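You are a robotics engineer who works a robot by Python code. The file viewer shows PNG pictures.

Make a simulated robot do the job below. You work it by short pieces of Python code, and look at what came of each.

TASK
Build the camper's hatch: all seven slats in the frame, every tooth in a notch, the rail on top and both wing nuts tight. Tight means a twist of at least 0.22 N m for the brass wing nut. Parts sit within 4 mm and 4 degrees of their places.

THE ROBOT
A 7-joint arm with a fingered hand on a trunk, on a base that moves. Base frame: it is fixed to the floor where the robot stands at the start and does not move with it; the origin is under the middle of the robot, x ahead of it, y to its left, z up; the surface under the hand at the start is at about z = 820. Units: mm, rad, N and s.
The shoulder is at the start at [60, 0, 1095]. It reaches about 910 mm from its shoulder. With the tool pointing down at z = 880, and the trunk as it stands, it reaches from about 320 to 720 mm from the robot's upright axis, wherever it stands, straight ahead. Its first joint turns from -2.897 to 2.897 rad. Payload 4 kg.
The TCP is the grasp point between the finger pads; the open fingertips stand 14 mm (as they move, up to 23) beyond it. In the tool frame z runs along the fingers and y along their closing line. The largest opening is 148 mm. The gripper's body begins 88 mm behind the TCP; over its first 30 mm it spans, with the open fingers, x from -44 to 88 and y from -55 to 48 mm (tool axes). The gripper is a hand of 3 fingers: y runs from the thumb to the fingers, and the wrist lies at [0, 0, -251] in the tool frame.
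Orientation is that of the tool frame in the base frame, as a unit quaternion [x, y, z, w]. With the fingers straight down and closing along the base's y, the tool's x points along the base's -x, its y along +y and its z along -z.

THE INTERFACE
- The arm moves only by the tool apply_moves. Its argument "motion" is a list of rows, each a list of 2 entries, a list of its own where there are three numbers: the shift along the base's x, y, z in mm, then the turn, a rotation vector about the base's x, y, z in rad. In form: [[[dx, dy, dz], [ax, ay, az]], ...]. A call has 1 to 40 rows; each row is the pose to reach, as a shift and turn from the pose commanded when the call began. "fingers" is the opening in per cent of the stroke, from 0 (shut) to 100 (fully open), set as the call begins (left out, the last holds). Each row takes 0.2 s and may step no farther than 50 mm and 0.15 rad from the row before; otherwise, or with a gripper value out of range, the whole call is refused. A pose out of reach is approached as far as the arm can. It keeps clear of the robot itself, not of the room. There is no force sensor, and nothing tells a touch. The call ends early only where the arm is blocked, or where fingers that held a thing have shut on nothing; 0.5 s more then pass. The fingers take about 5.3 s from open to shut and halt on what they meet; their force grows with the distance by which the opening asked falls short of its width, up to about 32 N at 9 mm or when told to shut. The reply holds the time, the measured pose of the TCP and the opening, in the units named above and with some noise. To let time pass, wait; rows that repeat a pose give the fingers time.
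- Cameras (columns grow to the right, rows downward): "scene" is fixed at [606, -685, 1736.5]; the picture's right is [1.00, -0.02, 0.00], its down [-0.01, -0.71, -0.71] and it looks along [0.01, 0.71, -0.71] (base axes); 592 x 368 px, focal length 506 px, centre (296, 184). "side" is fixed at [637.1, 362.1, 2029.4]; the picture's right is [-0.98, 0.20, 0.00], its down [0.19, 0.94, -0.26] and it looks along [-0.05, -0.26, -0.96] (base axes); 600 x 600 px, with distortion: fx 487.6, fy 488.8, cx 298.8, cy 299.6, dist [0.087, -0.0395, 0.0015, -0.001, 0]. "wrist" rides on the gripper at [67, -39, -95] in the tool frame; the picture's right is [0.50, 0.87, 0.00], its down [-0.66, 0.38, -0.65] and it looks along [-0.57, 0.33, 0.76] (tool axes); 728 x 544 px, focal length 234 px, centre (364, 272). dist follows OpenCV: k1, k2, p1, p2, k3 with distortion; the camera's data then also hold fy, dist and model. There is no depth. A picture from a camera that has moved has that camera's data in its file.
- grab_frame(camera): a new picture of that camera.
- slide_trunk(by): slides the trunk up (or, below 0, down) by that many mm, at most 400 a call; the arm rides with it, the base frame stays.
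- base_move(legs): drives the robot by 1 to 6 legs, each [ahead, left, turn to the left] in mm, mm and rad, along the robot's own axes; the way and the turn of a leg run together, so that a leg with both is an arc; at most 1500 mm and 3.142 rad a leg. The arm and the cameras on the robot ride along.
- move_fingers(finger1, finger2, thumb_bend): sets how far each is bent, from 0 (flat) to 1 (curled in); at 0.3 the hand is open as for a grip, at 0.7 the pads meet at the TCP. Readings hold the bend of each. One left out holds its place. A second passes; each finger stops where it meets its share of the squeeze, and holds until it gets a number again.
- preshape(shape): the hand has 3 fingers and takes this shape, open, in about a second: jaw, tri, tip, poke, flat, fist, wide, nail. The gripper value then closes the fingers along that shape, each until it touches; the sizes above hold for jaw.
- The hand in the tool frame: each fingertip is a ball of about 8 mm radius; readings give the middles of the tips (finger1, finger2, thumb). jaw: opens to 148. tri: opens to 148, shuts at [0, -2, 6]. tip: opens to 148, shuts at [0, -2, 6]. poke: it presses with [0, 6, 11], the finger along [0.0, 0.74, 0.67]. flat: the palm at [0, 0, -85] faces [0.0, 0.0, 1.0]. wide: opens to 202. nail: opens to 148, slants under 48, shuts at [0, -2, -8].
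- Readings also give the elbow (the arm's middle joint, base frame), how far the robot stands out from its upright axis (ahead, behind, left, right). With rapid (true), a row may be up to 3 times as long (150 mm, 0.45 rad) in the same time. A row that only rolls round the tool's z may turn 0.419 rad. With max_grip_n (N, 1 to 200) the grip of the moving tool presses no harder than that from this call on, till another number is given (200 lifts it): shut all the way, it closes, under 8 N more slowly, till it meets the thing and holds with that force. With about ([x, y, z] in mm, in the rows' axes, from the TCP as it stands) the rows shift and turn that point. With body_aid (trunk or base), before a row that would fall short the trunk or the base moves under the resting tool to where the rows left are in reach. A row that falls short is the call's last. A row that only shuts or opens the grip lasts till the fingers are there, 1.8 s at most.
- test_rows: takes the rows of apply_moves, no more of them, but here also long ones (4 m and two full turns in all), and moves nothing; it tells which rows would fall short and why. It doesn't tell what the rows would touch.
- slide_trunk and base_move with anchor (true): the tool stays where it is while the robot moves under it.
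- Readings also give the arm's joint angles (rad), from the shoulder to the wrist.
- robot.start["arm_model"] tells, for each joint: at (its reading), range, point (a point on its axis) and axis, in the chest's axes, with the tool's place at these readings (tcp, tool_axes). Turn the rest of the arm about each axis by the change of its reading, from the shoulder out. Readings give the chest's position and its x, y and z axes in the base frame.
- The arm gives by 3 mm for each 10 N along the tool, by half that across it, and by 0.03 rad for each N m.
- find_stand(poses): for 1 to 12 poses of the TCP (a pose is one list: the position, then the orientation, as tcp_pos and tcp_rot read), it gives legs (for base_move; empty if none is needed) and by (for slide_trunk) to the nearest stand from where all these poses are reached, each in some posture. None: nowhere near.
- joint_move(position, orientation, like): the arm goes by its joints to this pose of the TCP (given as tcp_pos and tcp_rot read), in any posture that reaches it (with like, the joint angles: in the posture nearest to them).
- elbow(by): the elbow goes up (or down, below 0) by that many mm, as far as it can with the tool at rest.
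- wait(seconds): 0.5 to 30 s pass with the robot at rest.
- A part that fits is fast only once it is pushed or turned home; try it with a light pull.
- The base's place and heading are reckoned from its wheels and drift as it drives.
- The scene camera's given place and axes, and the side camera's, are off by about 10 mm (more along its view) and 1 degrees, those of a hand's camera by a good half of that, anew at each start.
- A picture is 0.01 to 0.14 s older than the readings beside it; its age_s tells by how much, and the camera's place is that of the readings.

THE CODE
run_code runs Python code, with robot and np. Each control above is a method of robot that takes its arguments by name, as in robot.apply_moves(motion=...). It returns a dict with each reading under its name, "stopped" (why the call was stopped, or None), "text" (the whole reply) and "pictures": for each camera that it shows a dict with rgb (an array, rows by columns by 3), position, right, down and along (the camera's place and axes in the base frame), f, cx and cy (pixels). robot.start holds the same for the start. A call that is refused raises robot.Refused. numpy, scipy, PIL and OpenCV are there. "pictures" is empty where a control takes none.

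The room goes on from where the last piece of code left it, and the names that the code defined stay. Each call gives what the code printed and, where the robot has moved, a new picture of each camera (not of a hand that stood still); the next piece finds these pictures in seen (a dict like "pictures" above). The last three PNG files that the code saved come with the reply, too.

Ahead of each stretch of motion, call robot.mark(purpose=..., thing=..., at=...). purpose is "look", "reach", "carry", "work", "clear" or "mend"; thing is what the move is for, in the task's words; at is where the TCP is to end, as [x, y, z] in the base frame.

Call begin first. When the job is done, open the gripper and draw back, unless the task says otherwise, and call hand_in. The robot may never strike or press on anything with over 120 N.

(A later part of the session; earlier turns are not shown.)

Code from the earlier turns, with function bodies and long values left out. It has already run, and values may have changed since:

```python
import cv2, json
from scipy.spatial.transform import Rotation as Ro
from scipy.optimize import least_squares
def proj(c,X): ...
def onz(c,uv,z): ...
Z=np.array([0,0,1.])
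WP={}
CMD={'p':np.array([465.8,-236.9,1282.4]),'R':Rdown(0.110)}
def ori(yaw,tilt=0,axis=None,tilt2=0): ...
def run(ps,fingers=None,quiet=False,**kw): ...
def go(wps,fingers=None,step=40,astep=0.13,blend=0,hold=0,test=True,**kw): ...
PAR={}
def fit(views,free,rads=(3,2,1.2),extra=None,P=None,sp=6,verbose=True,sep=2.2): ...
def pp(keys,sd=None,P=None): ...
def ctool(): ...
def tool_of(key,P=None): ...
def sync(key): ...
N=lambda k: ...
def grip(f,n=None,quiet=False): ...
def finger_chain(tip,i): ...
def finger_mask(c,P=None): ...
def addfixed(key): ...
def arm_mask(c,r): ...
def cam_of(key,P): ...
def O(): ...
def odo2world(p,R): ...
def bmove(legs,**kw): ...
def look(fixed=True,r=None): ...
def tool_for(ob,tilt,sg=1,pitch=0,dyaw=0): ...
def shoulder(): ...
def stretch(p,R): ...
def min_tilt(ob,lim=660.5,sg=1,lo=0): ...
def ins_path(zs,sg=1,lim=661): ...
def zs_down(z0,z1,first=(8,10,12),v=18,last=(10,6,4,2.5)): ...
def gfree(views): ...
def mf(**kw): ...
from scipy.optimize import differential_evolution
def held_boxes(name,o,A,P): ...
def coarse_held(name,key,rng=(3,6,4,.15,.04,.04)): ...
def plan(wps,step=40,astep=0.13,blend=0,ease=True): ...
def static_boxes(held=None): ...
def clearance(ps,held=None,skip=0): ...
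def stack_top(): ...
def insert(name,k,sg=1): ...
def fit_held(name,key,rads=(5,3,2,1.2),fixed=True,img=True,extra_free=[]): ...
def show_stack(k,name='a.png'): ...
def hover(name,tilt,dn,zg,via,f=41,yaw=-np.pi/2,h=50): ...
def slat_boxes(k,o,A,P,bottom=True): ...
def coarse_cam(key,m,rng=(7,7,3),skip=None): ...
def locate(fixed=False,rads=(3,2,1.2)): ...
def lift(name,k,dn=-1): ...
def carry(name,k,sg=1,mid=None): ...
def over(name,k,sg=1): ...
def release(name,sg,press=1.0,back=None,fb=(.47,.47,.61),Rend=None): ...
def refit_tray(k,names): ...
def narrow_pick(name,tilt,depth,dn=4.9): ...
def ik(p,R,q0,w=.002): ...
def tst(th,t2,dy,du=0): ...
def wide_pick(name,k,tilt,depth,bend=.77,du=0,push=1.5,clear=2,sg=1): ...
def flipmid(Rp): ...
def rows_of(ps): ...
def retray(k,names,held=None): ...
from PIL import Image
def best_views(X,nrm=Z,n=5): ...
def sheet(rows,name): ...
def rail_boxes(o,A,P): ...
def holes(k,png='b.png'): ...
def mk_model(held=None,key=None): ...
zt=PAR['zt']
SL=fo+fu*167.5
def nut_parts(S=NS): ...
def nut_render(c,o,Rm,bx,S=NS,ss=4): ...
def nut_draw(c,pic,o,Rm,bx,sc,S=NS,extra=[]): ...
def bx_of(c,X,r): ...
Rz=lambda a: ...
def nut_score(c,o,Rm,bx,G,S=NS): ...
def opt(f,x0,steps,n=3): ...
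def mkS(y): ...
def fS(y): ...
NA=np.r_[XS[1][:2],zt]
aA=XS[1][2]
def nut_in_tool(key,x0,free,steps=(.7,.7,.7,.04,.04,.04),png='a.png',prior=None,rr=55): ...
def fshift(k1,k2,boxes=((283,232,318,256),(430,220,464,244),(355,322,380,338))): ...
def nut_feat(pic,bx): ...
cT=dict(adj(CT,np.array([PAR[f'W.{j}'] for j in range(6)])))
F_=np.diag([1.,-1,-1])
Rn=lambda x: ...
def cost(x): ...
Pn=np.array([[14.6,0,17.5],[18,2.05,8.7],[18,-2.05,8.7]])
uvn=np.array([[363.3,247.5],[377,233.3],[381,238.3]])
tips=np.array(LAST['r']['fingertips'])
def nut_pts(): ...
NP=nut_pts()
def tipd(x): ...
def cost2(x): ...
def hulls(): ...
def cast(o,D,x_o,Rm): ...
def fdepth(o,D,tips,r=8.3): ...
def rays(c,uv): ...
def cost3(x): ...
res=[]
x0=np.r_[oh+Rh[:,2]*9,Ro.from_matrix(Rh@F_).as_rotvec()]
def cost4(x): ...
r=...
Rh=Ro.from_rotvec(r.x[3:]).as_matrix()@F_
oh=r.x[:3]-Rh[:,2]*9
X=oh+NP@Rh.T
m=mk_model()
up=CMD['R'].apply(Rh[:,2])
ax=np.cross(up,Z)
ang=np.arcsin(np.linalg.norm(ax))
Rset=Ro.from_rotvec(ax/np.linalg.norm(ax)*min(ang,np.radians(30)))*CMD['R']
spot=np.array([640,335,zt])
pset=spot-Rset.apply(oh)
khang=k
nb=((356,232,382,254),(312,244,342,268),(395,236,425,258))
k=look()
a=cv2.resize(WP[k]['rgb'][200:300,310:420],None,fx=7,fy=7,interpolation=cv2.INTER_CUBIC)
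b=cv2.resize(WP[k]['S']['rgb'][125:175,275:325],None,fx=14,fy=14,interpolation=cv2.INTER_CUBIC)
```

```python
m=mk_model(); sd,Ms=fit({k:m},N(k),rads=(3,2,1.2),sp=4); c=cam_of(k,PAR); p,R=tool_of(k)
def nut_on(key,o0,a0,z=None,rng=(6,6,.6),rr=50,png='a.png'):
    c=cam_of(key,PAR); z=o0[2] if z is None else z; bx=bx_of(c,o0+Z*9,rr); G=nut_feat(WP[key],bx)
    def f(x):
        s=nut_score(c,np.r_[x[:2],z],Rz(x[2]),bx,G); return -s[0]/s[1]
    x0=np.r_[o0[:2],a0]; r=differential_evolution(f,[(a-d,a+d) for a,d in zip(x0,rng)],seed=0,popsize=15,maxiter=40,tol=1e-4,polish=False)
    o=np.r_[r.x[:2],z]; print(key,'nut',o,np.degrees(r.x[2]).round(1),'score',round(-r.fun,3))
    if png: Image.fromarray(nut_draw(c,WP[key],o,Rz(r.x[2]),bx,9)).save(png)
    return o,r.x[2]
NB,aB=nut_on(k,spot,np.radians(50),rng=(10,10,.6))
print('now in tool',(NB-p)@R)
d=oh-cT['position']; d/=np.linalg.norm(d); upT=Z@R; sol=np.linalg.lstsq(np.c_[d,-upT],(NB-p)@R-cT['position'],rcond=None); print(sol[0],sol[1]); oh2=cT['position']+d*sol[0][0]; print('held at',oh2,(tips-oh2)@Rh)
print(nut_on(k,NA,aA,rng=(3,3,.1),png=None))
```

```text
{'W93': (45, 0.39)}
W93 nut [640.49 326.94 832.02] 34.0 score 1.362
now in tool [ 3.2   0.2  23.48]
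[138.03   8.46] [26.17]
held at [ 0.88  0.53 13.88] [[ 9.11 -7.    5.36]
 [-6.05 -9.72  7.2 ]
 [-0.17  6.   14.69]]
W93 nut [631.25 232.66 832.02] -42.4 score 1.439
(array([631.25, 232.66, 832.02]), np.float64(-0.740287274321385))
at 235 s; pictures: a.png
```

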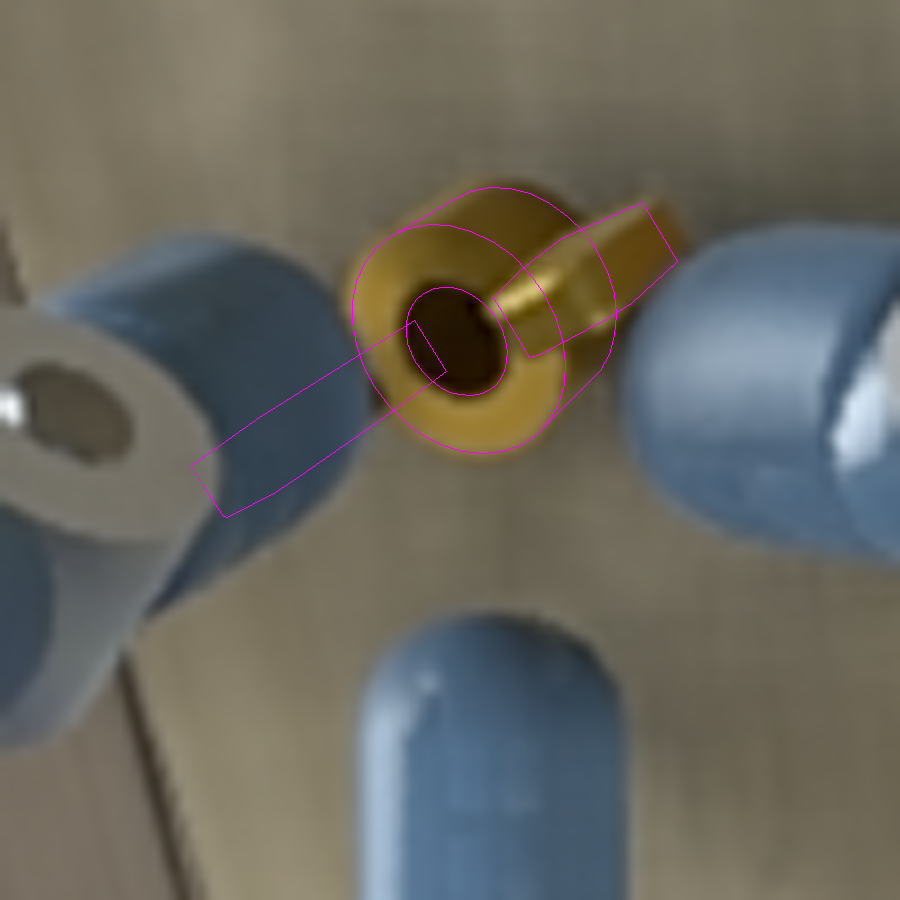

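```python
sync(k); Rg=ori(aB); g=NB+Rg.apply([0,1.0,0])
robot.mark(purpose="mend",thing="wing nut",at=[float(x) for x in g+Z*12.5])
go([(CMD['p']+Z*17,None,9),(g+Z*36,Rg,8)],fingers=20,blend=.7)
k=look(False); m=mk_model(); sd,Ms=fit({k:m},N(k),rads=(3,2,1.2),sp=4)
NB,aB=nut_on(k,NB,aB,rng=(4,4,.3)); kfree=k
sync(k); Rg=ori(aB); g=NB+Rg.apply([0,1.0,0])
go([(g+Z*17,Rg,8),(g+Z*12.8,Rg,2.5)])
k=look(False); print(fshift(kfree,k,((292,234,324,258),(422,222,454,246),(355,318,380,334))))
xn=nut_in_tool(k,[0,-1,12.8,0,0,0],[0,1,2,5],png='b.png'); sd,Ms=fit({k:m},N(k),rads=(3,2,1.2),sp=4); print(tool_of(k)[0]-g)
```

```text
sync [ 0.31 -0.99  1.38] [-0.14 -0.1   0.1 ]
t 237.6 stopped None cmd [639.93 327.77 868.02] err [-0.73 -3.67 -2.52] [-0.22 -0.07 -0.22] open 30.5 q [-0.225, 1.133, 0.546, 1.175, -0.602, 0.99, -1.216] trunk 0.0
  tips [[20.2, 11.4, 5.5], [-20.1, 11.5, 5.5], [0.0, -22.8, 6.2]] [0.62, 0.62, 0.62]
view W94
{'W94': (108, 0.32)}
W94 nut [640.5  326.02 832.02] 32.8 score 1.685
sync [-1.01  0.44 -1.34] [-0.2  -0.13 -0.17]
t 239.1 stopped None cmd [639.96 326.86 844.82] err [ 0.64 -3.76 -0.42] [ 0.19  0.17 -0.2 ] open 30.5 q [-0.227, 1.173, 0.532, 1.164, -0.602, 0.956, -1.204] trunk 0.0
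  tips [[20.2, 11.4, 5.5], [-20.1, 11.5, 5.5], [0.0, -22.8, 6.2]] [0.62, 0.62, 0.62]
view W95
[[0.12 0.12]
 [0.   0.12]
 [0.   0.  ]]
 nut in tool [ 2.8  -3.22  7.83] deg [ 0.    0.   -0.38] score 1.703
{'W95': (99, 0.24)}
[-0.43  1.12 12.47]
at 239 s; pictures: scene, wrist, side, a.png, b.png
```

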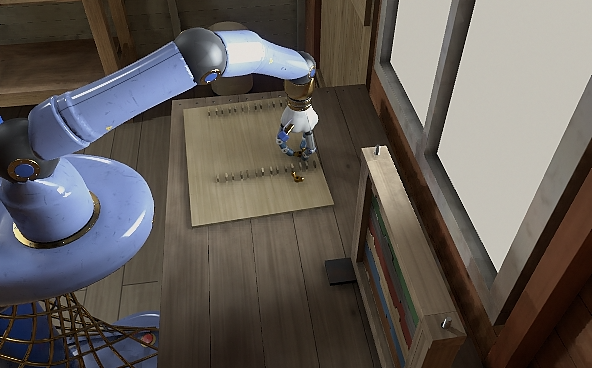

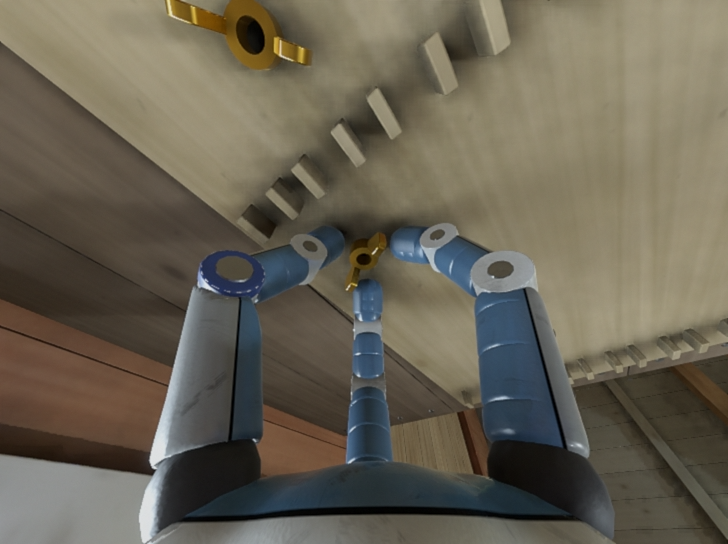

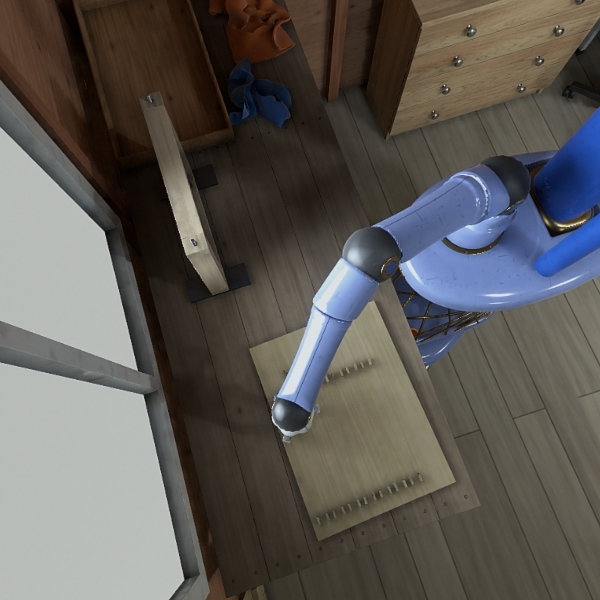

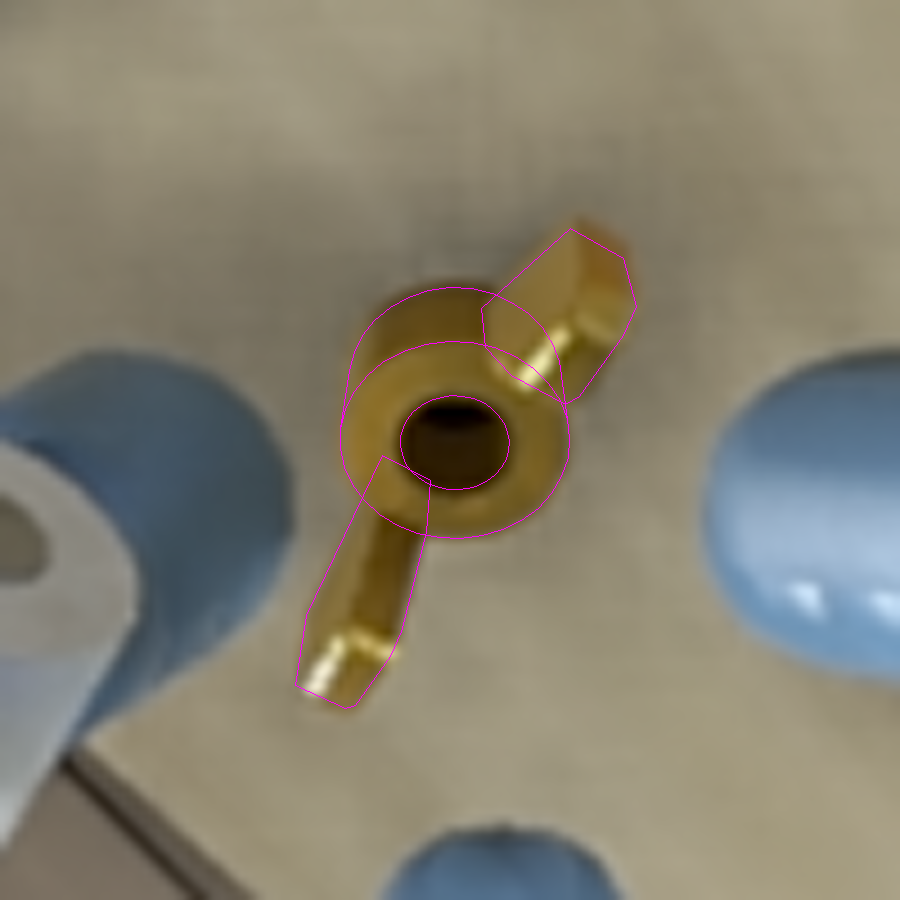

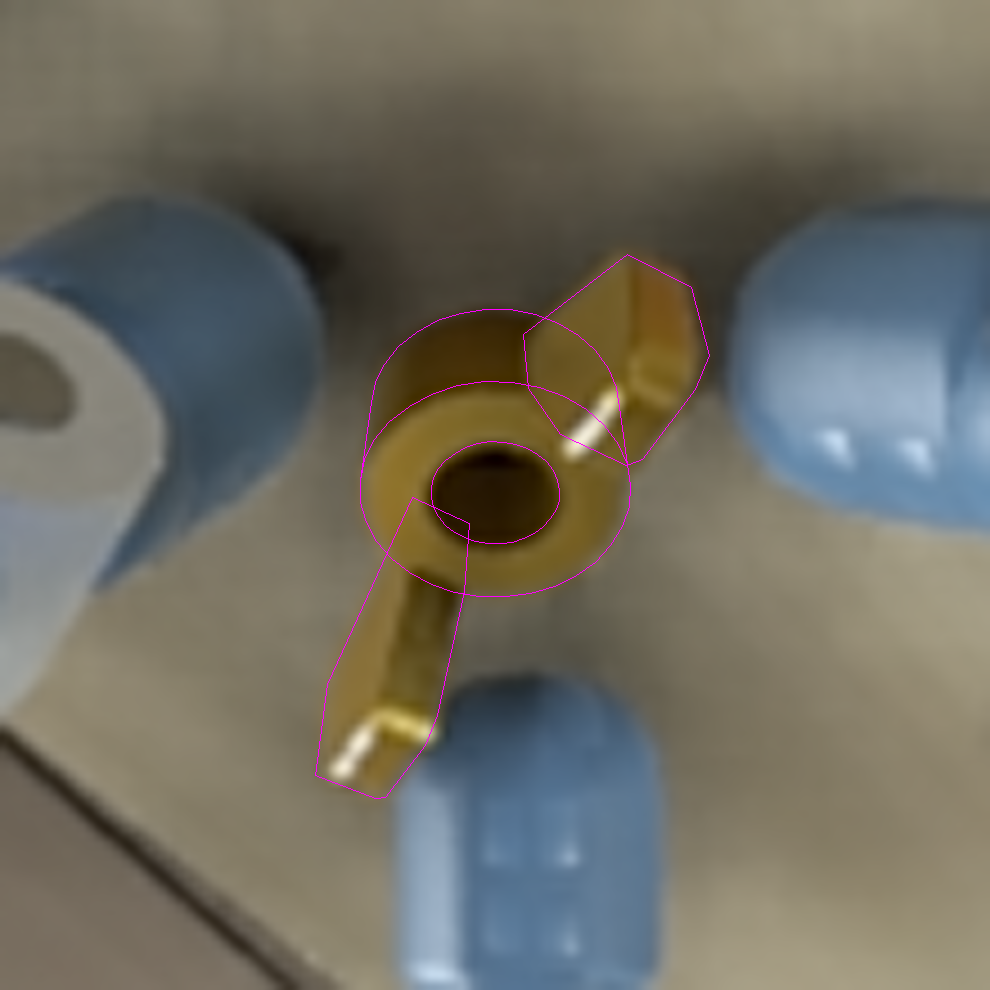

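```python
k1=k; run([(CMD['p']-Z*1.5,CMD['R'])])
k=look(False); print(fshift(k1,k,((292,234,324,258),(422,222,454,246),(355,318,380,334),(349,240,380,270),(225,10,310,70),(365,85,405,140))))
sd,Ms=fit({k:m},N(k),rads=(3,2,1.2),sp=4); print(tool_of(k)[0]-g)
xn=nut_in_tool(k,[0,-1,11.5,0,0,0],[0,1,5],png='b.png')
```

```text
t 239.5 stopped None cmd [639.96 326.86 843.32] err [ 0.94 -4.76  0.88] [ 0.22  0.06 -0.2 ] open 30.6 q [-0.225, 1.173, 0.532, 1.168, -0.604, 0.953, -1.204] trunk 0.0
  tips [[20.2, 11.4, 5.5], [-20.1, 11.5, 5.5], [0.0, -22.8, 6.2]] [0.62, 0.62, 0.62]
view W96
[[ 0.38  0.38]
 [ 0.   -0.12]
 [ 0.    0.  ]
 [ 1.12  1.88]
 [ 1.75  3.25]
 [ 1.38  2.75]]
{'W96': (101, 0.22)}
[-0.48 -0.46 12.26]
 nut in tool [-0.46 -0.79 11.5 ] deg [0.   0.   0.11] score 1.614
at 239 s; pictures: scene, wrist, side, b.png
```

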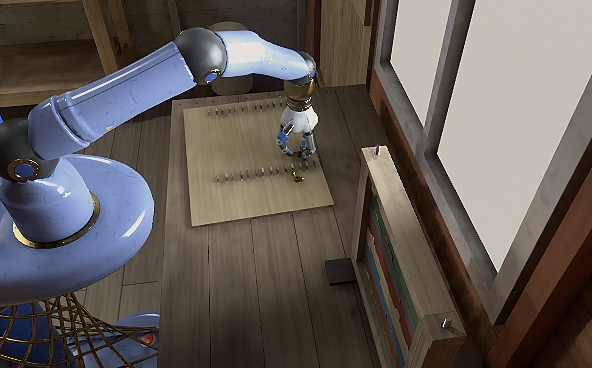

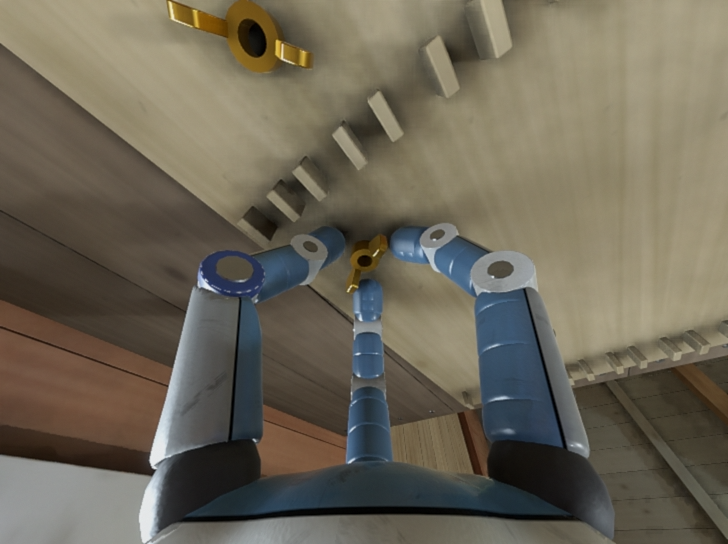

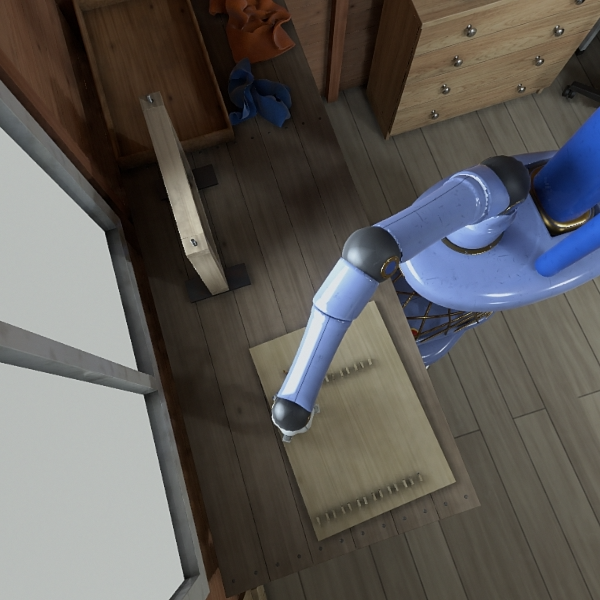

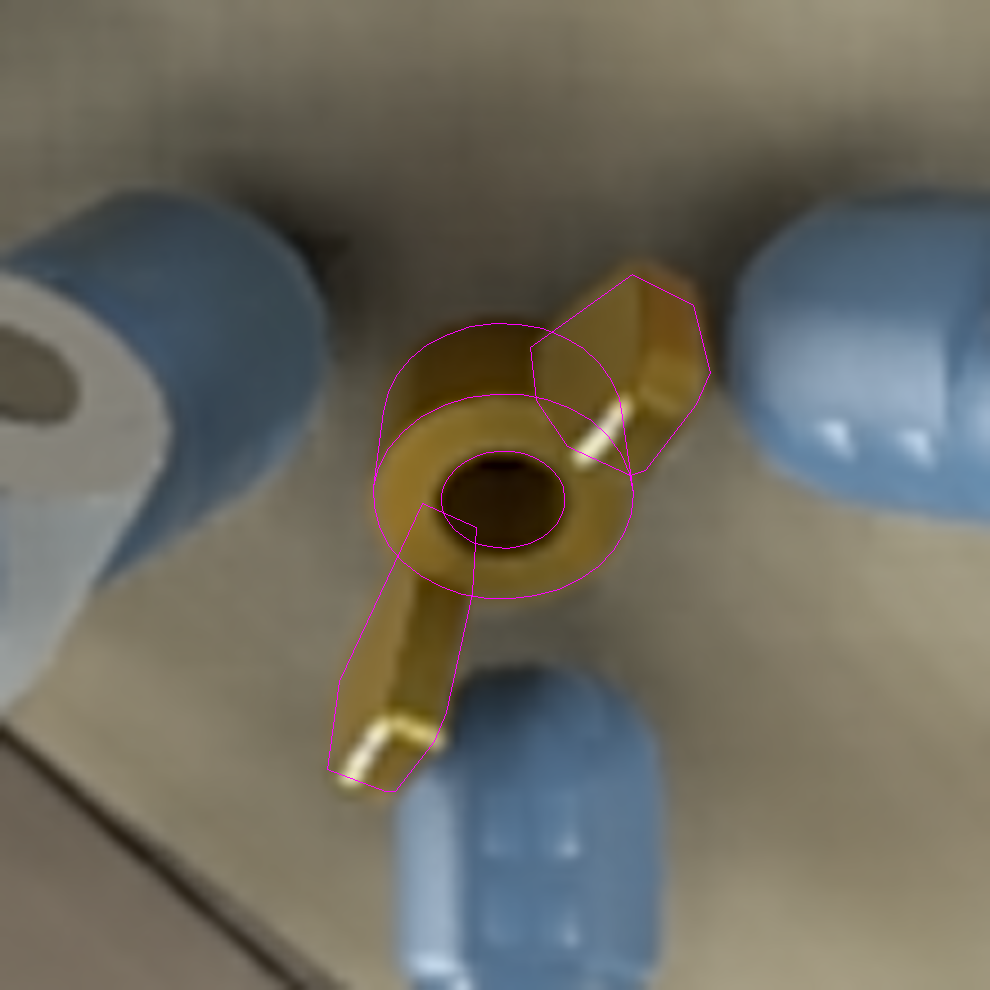

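```python
kopen=k; grip(8.2,4)
k=look(False); xn2=nut_in_tool(k,[0,-1,12.2,0,0,0],[0,1,3,4,5]); nut_in_tool(kopen,[0,-1,12.2,0,0,0],[0,1,3,4,5],png=None)
```

```text
t 240.7 stopped None cmd [639.96 326.86 843.32] err [ 0.94 -4.86  0.58] [ 0.08  0.14 -0.2 ] open 17.5 q [-0.225, 1.173, 0.531, 1.168, -0.604, 0.953, -1.203] trunk 0.0
  tips [[11.6, 7.5, 4.2], [-12.1, 8.0, 6.1], [0.0, -15.1, 5.3]] [0.68, 0.67, 0.65]
view W97
 nut in tool [-1.92  0.66 12.2 ] deg [-3.95 -1.51 -0.06] score 1.574
 nut in tool [-1.57 -0.83 12.2 ] deg [ 2.24 -4.55  1.63] score 1.647
at 241 s; pictures: scene, wrist, side, a.png
```

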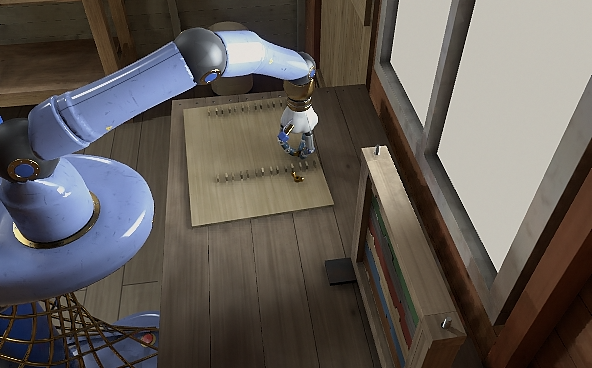

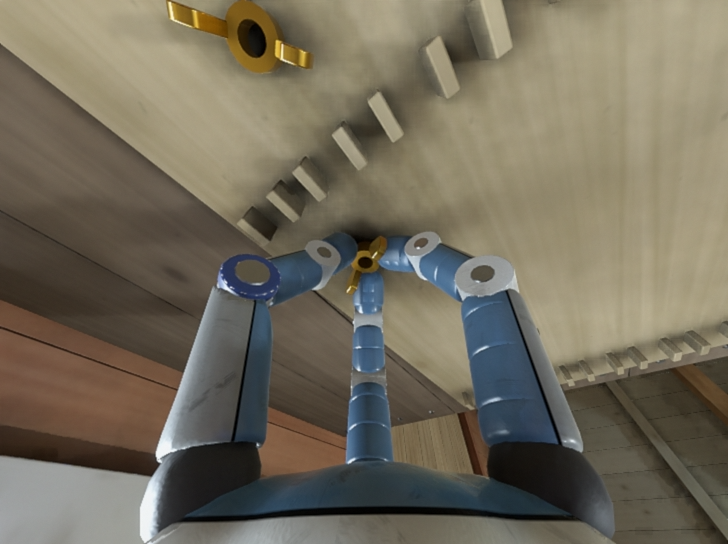

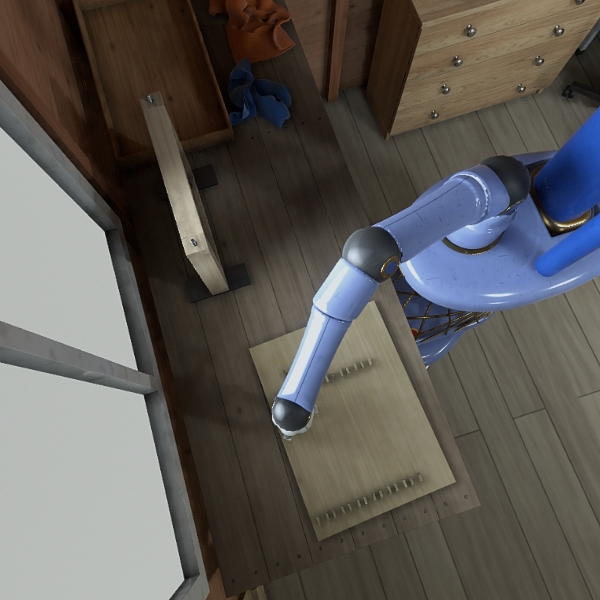

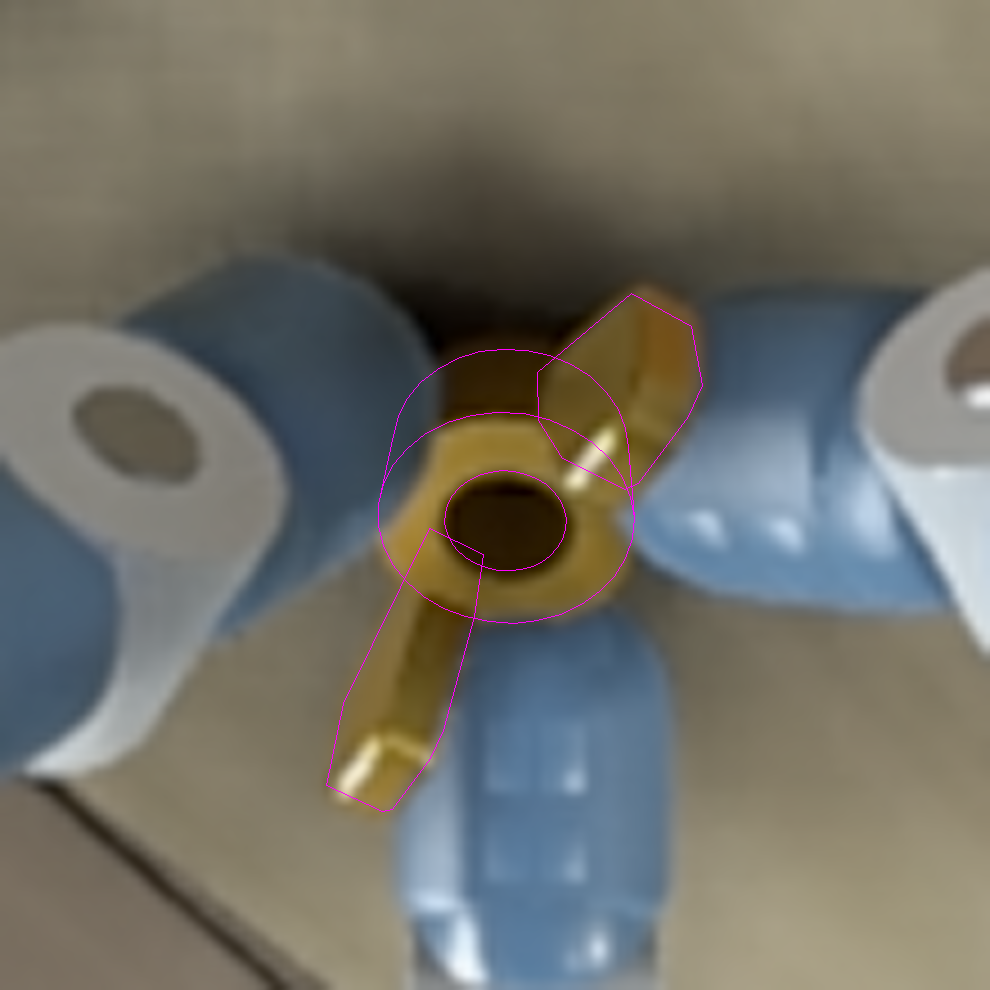

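```python
def nut_feats(key,guess):
    """bore centre (dark blob), near and far wing-top highlights"""
    f=WP[key]['f32']; out=[]
    for j,(x,y) in enumerate(guess):
        r=9 if j==0 else 6
        for it in range(3):
            xi,yi=int(round(x)),int(round(y)); a=f[yi-r:yi+r+1,xi-r:xi+r+1]; Y,X=np.mgrid[yi-r:yi+r+1,xi-r:xi+r+1]
            if j==0:
                l=a[...,0]; lo,hi=np.percentile(l,15),np.percentile(l,80); w=np.clip((lo+.6*(hi-lo)-l)/(.3*(hi-lo)),0,1)*(a[...,2]<a[...,0]+6)*(((X-x)/8.5)**2+((Y-y)/7.2)**2<1)
            else:
                l=np.minimum(a[...,0],a[...,1])*(a[...,0]>=a[...,2]); w=np.maximum(l-.72*l.max(),0)*((X-x)**2+(Y-y)**2<25)
            x,y=(w*X).sum()/w.sum(),(w*Y).sum()/w.sum()
        out.append((x,y))
    return np.array(out)
g0=[(366,260),(376,253),(350,289)]
f0=nut_feats(kopen,g0); f1=nut_feats(k,g0); print(f0,f1-f0)
kgrip=k; p=CMD['p']
run([(p+Z*2,CMD['R']),(p+Z*5,CMD['R']),(p+Z*9,CMD['R'])])
k=look(False); f2=nut_feats(k,f1); print(f2-f0)
def strip(keys,png='a.png',bx=(325,222,405,302),s=6):
    ims=[(np.clip(cv2.resize(WP[q]['f32'][bx[1]:bx[3],bx[0]:bx[2]],None,fx=s,fy=s,interpolation=cv2.INTER_CUBIC)/255,0,1)**.8*255).astype(np.uint8) for q in keys]; sheet([ims],png)
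strip([kopen,kgrip,k])
```

```text
[[364.37 260.56]
 [375.13 253.18]
 [349.09 288.24]] [[ 0.51  1.68]
 [-0.91  1.43]
 [-0.79  0.84]]
t 241.6 stopped None cmd [639.96 326.86 852.32] err [ 1.44 -4.36  1.08] [ 0.22  0.06 -0.2 ] open 16.9 q [-0.222, 1.155, 0.536, 1.171, -0.599, 0.965, -1.206] trunk 0.0
  tips [[11.6, 7.5, 4.2], [-12.1, 8.0, 6.1], [0.0, -15.1, 5.3]] [0.67, 0.67, 0.65]
view W98
[[ 0.67  2.  ]
 [-0.62  1.63]
 [-0.58  0.54]]
at 242 s; pictures: scene, wrist, side, a.png
```

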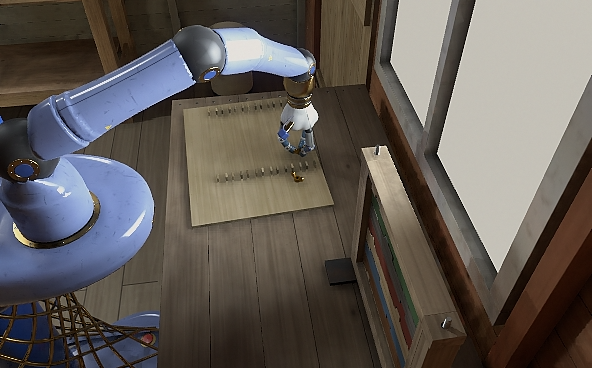

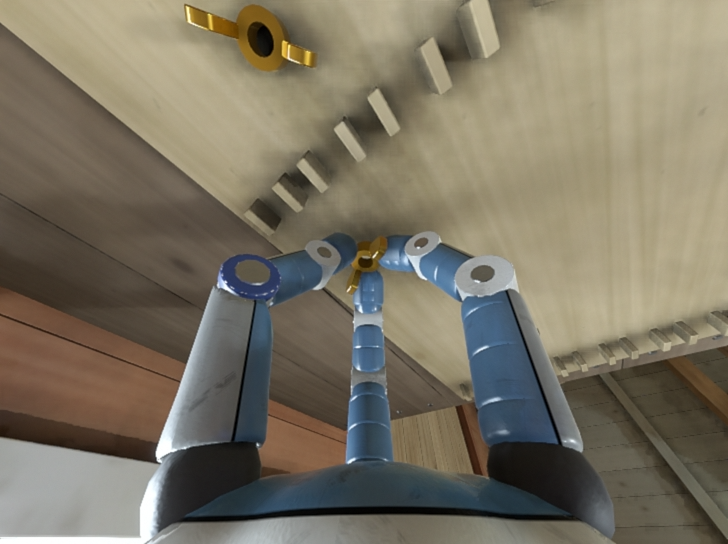

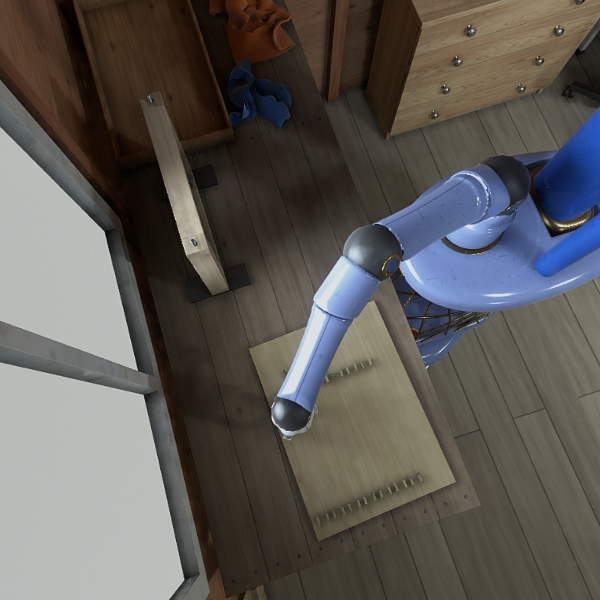

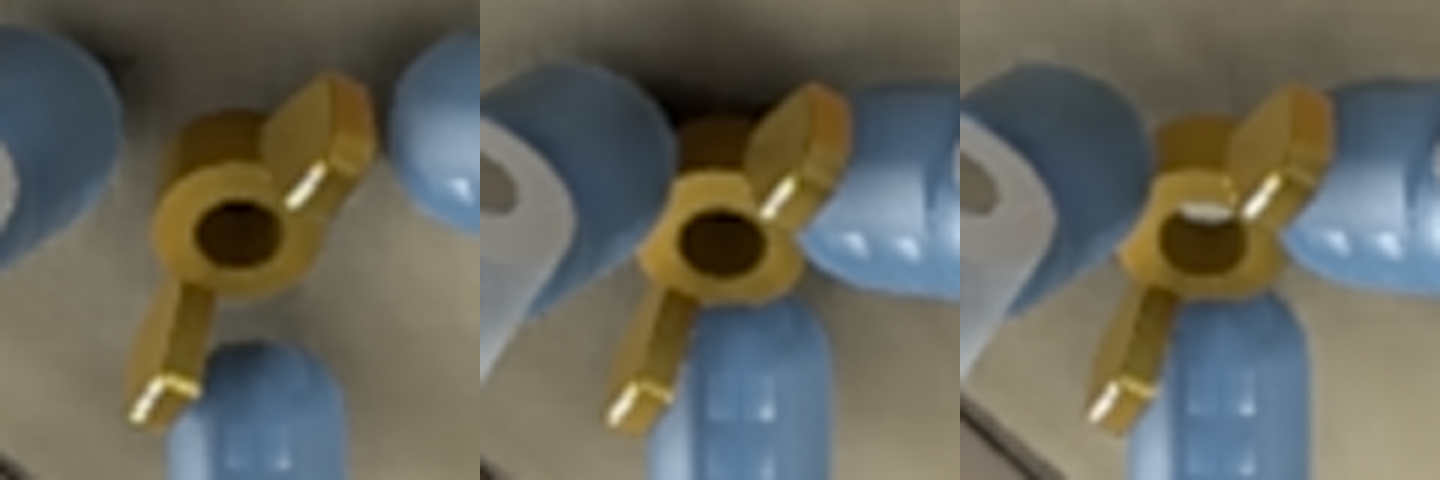

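```python
def nut_ref(key,zb,feats):
    x=nut_in_tool(key,[0,-1,zb,0,0,0],[0,1,5],png=None); D=rays(cT,feats); zs=zb-np.array([8,17.7,17.7])
    X=cT['position']+D*((zs-cT['position'][2])/D[:,2])[:,None]; return x,(X-x[:3])@Rn(x)
def nut_track(feats,ref,zsd=.4):
    x0,L=ref
    def f(x): return np.r_[(proj(cT,x[:3]+L@Rn(x).T)-feats).ravel()/.2,(x[2]-x0[2]+.3)/zsd,x[4]/.04]
    x=least_squares(f,x0).x; print(' nut',x[:3],np.degrees(x[3:])); return x
REF=nut_ref(kopen,12.2,f0); nut_track(f1,REF); f2b=f2.copy(); f2b[0,1]=f1[0,1]; xn=nut_track(f2b,REF)
def tool_nut(ob,yaw,xn,comp=1.,lean=np.zeros(3)):
    """tool pose with the nut's bottom centre at ob; comp: share of its tilt in the fingers that is taken out; lean: extra rotvec"""
    R=Ro.from_rotvec(lean)*ori(yaw)*Ro.from_rotvec(-comp*np.r_[xn[3:5],0]); return np.asarray(ob)-R.apply(xn[:3]),R
ZS=1159.3
robot.mark(purpose="carry",thing="wing nut",at=[float(x) for x in SL+Z*1171])
klift=k; fit({k:m},N(k),rads=(3,2,1.2),sp=4); sync(k); y0=np.radians(62); p1,R1=tool_nut(SL+Z*(ZS+20),y0,xn); print(stretch(p1,R1))
wps=[(CMD['p']+np.array([2,-8,50]),None,25),(np.array([712,95,1180.]),R1,40),(p1,R1,25)]
ps=plan(wps,40,.13,1.5); cl=clearance(ps); print(cl,max(stretch(*q) for q in ps)); assert min(cl[2:])[0]>12
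go(wps,blend=1.5)
k=look(); m=mk_model(); coarse_cam(k,m,(4,4,2)); sd,Ms=fit({k:m},N(k)+O(),rads=(3,2,1.2),sp=4); pp(O(),sd); strip([klift,k],bx=(315,180,415,302),s=7)
```

```text
nut in tool [-0.96 -0.49 12.2 ] deg [0.   0.   0.31] score 1.585
 nut [-1.59  0.9  11.89] [-4.72  0.56  0.41]
 nut [-1.5   1.01 12.02] [-4.56  1.02  0.61]
{'W98': (104, 0.31)}
sync [-0.54 -1.74  0.97] [ 0.19  0.16 -0.22]
649.6388985732074
[(19, 'tray'), (44, 'tray'), (70, 'tray'), (99, 'tray'), (128, 'tray'), (158, 'tray'), (139, 'rail'), (115, 'rail'), (101, 'rail'), (99, 'rail'), (99, 'rail'), (87, 'rail'), (70, 'rail'), (53, 'rail'), (37, 'stud'), (22, 'stud'), (20, 'stud'), (21, 'stud'), (20, 'stud')] 649.6388985732073
t 245.9 stopped None cmd [ 762.76  -21.51 1191.33] err [ 2.04 -2.09 -1.93] [0.14 0.1  0.07] open 17.0 q [0.335, 0.876, 0.723, 0.621, -0.574, 1.686, -2.485] trunk 0.0
  tips [[12.3, 7.5, 5.2], [-13.2, 7.4, 5.4], [0.0, -15.1, 5.3]] [0.67, 0.67, 0.65]
view W99
coarse cam 5.53 -> 5.94 [ 0.91  0.12 -0.05]
{'W99': (332, 0.21)}
B3:o0=0.14±0.69  B3:o1=2.01±1.13  B3:o2=0.19±0.08
at 246 s; pictures: scene, wrist, side, a.png
```

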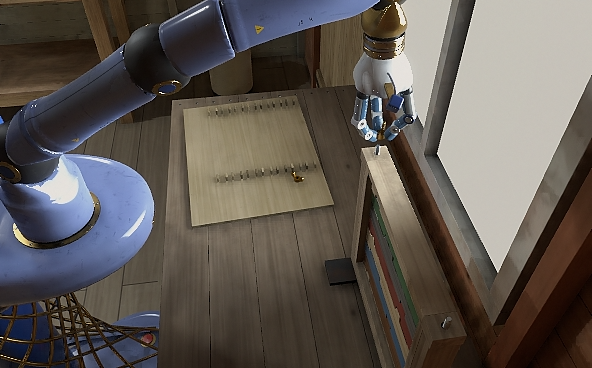

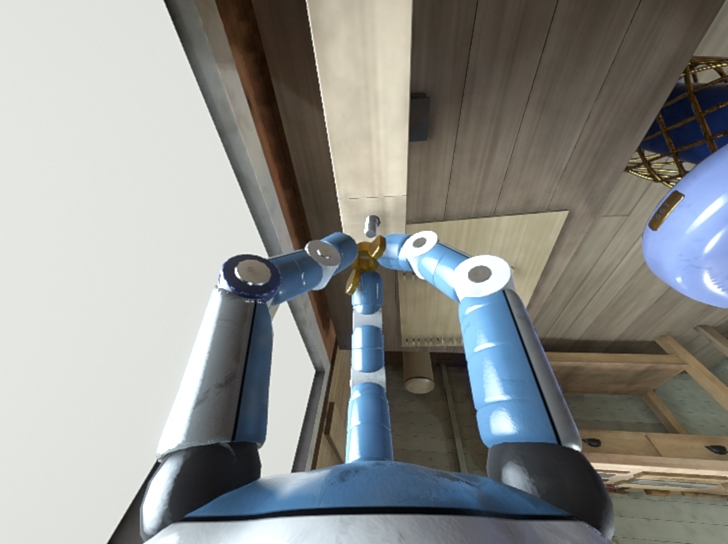

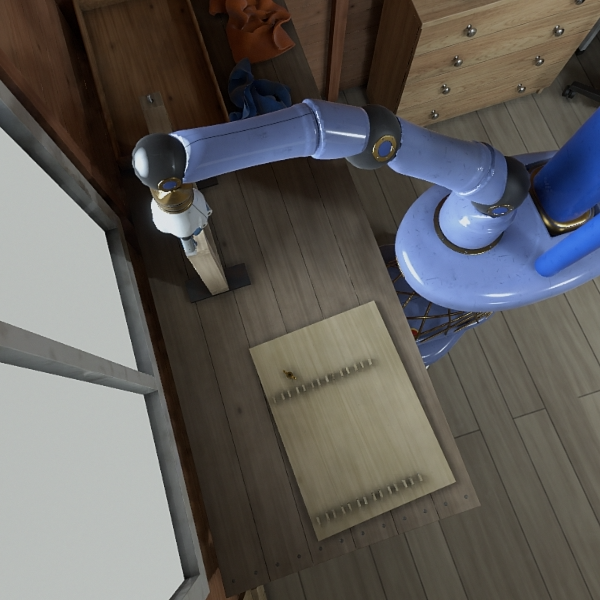

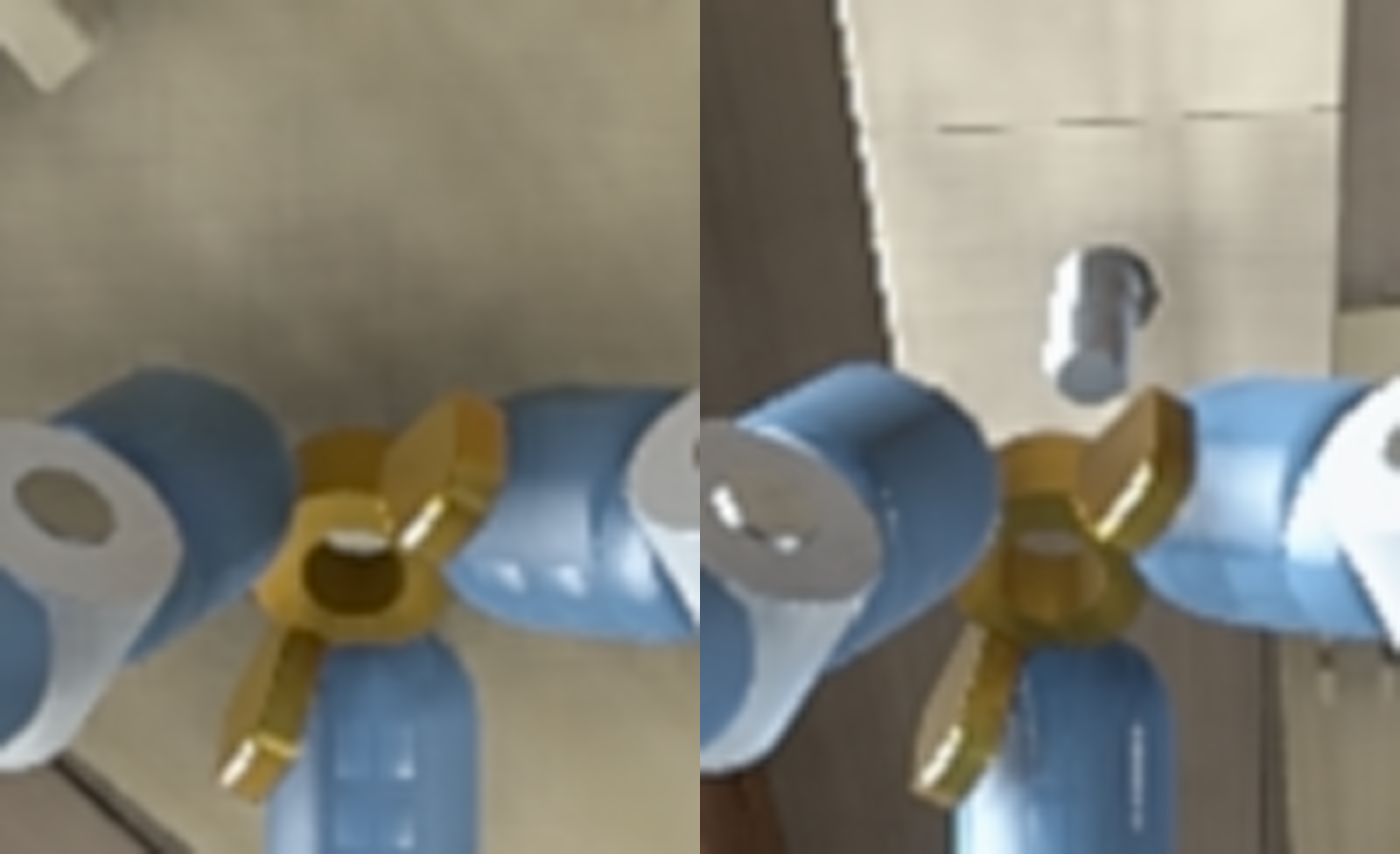

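```python
c=cam_of(k,PAR); print(proj(c,np.array([SL+Z*ZS]))); X=onz(c,np.array([369.8,233.2]),ZS); X=np.ravel(X); print(X,X-SL)
SLm=np.r_[X[:2],0]
xn=nut_track(f2b+np.array([[-.4,0],[-1.,0],[-.9,.5]]),REF)
sync(k); khov=k
go([tool_nut(SLm+Z*(ZS+5),y0,xn)+(7,),tool_nut(SLm+Z*(ZS+1.5),y0,xn)+(2.5,)])
k=look(); sd,Ms=fit({k:m},N(k),rads=(3,2,1.2),sp=4); p,R=tool_of(k); print('nut-stud',p+R@xn[:3]-SLm-Z*ZS,'axis',R@Rn(xn)[:,2])
def circ(o,r): a=np.linspace(0,6.28,40); return o+r*np.c_[np.cos(a),np.sin(a),0*a]
def show_nut(k,xn,S,png='b.png'):
    p,R=tool_of(k); Image.fromarray(nut_draw(cam_of(k,PAR),WP[k],p+R@xn[:3],R@Rn(xn),(325,205,405,300),11,extra=[circ(S+Z*ZS,3),circ(S+Z*1141.5,4),p+(xn[:3]+circ(np.zeros(3),3.8)@Rn(xn).T)@R.T])).save(png)
show_nut(k,xn,SLm); strip([khov,k],bx=(315,200,415,302),s=7)
```

```text
[[369.5  232.28]]
[ 763.29  -19.32 1159.3 ] [  -0.23    0.65 1159.3 ]
 nut [-1.62  0.81 11.68] [-5.5   0.85  0.37]
sync [ 0.87  3.72 -1.69] [0.18 0.21 0.25]
t 247.2 stopped None cmd [ 762.18  -20.76 1172.48] err [ 0.82 -5.84  0.22] [ 0.24 -0.11  0.08] open 17.0 q [0.389, 0.834, 0.728, 0.775, -0.564, 1.581, -2.45] trunk 0.0
  tips [[12.3, 7.5, 5.2], [-13.2, 7.4, 5.4], [0.0, -15.1, 5.3]] [0.67, 0.67, 0.65]
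view W100
{'W100': (315, 0.31)}
nut-stud [ 0.22 -0.84  2.69] axis [ 0. -0.  1.]
at 247 s; pictures: scene, wrist, side, b.png, a.png
```

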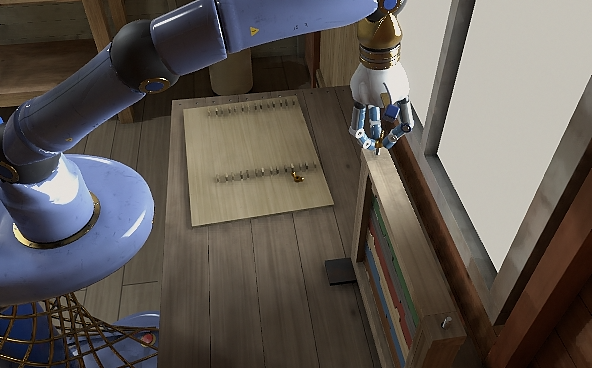

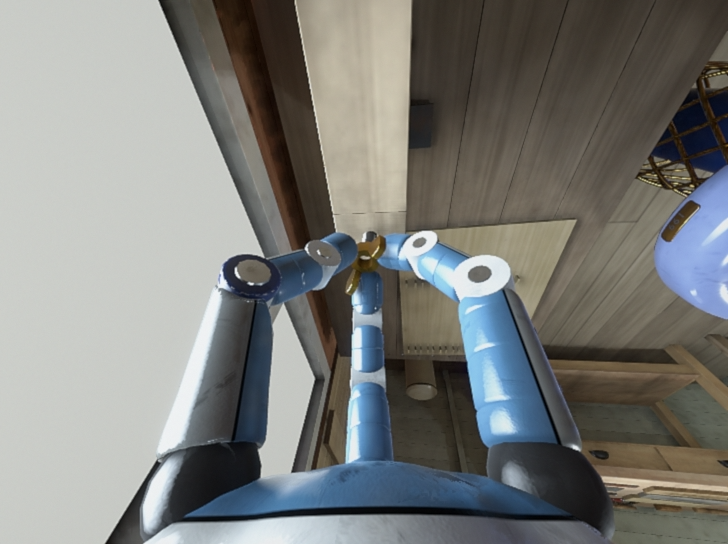

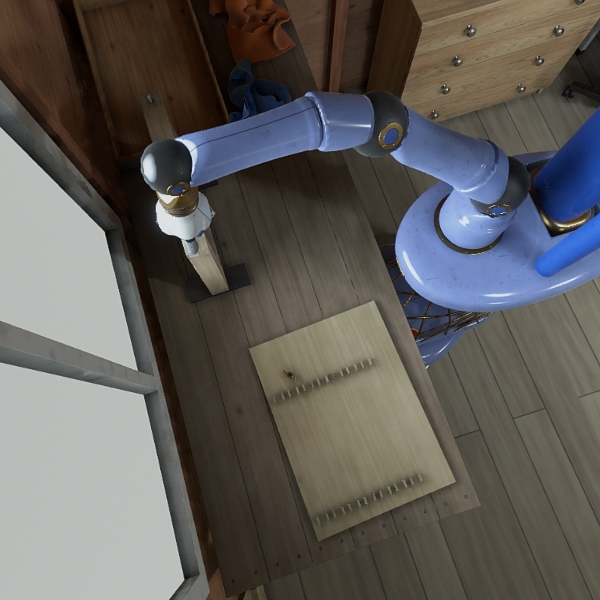

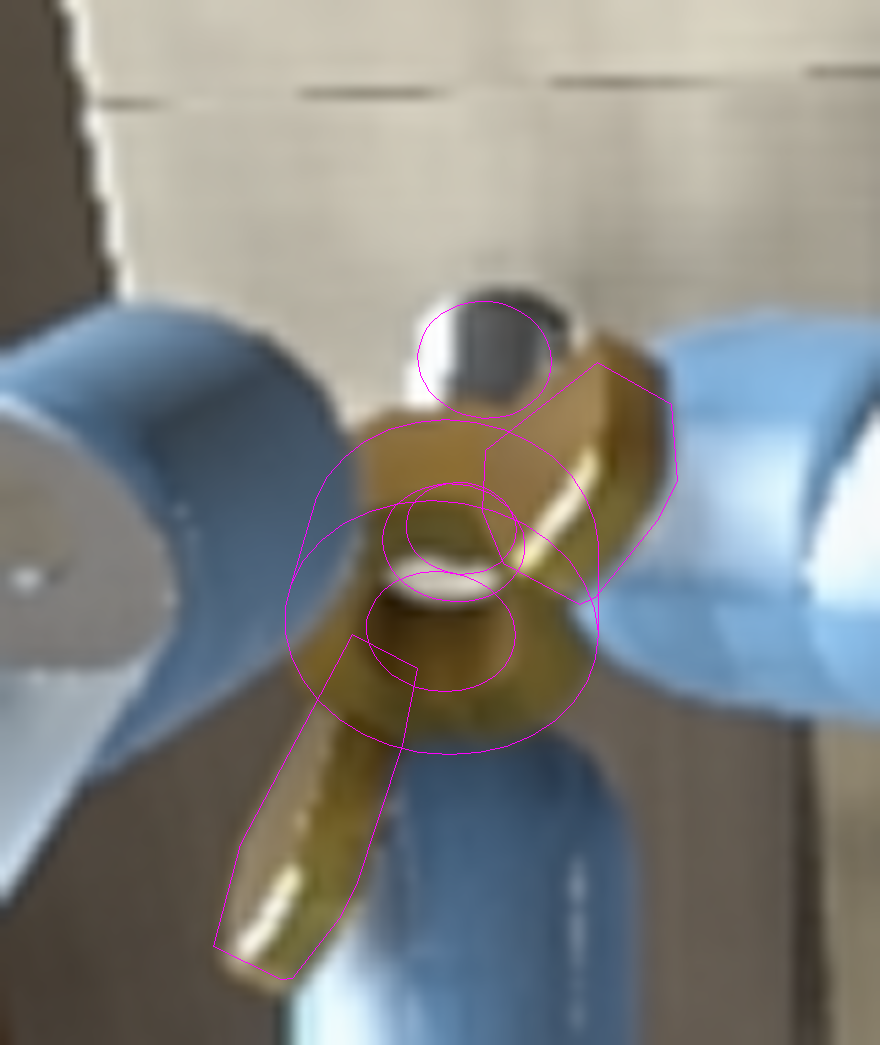

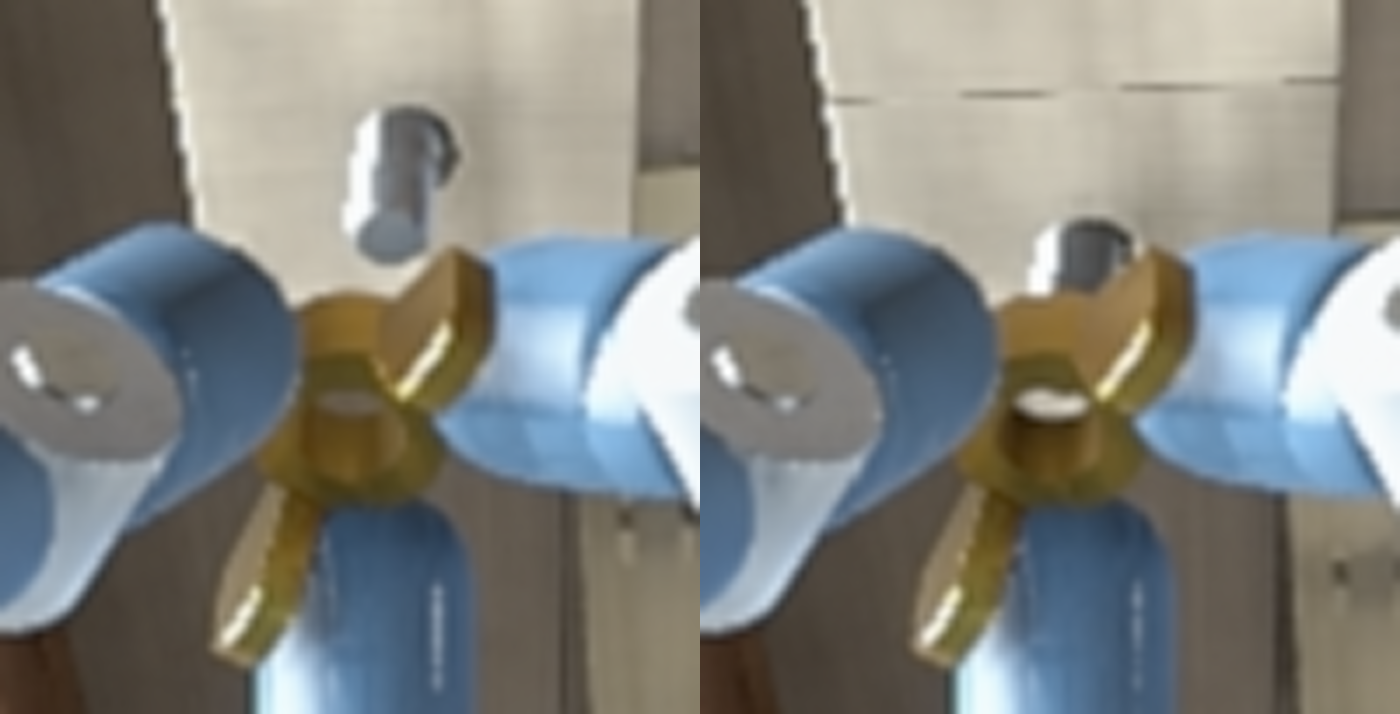

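```python
sync(k); kab=k
run([tool_nut(SLm+Z*(ZS+dz),y0,xn) for dz in (1.5,.3,-.9,-2.2)])
k=look(); sd,Ms=fit({k:m},N(k),rads=(3,2,1.2),sp=4); p,R=tool_of(k); print('nut-stud',p+R@xn[:3]-SLm-Z*ZS,'axis',R@Rn(xn)[:,2])
PB=((370,238,385,260),(345,278,358,296),(308,242,334,262),(406,234,434,255),(357,312,381,328))
print(fshift(kab,k,PB)); show_nut(k,xn,SLm); strip([kab,k],bx=(315,200,415,302),s=7)
```

```text
sync [ 0.23 -0.88  1.18] [0.17 0.01 0.19]
t 248.3 stopped None cmd [ 762.18  -20.76 1168.78] err [-0.08 -6.84 -0.08] [-0.21  0.   -0.46] open 17.0 q [0.389, 0.831, 0.723, 0.798, -0.567, 1.564, -2.435] trunk 0.0
  tips [[12.3, 7.5, 5.2], [-13.2, 7.4, 5.4], [0.0, -15.1, 5.3]] [0.67, 0.67, 0.65]
view W101
{'W101': (312, 0.37)}
nut-stud [-0.09 -0.56 -2.2 ] axis [-0.    0.01  1.  ]
[[-0.5  -0.38]
 [-0.5   0.  ]
 [ 0.    0.  ]
 [ 0.    0.  ]
 [ 0.12  0.  ]]
at 248 s; pictures: scene, wrist, side, b.png, a.png
```

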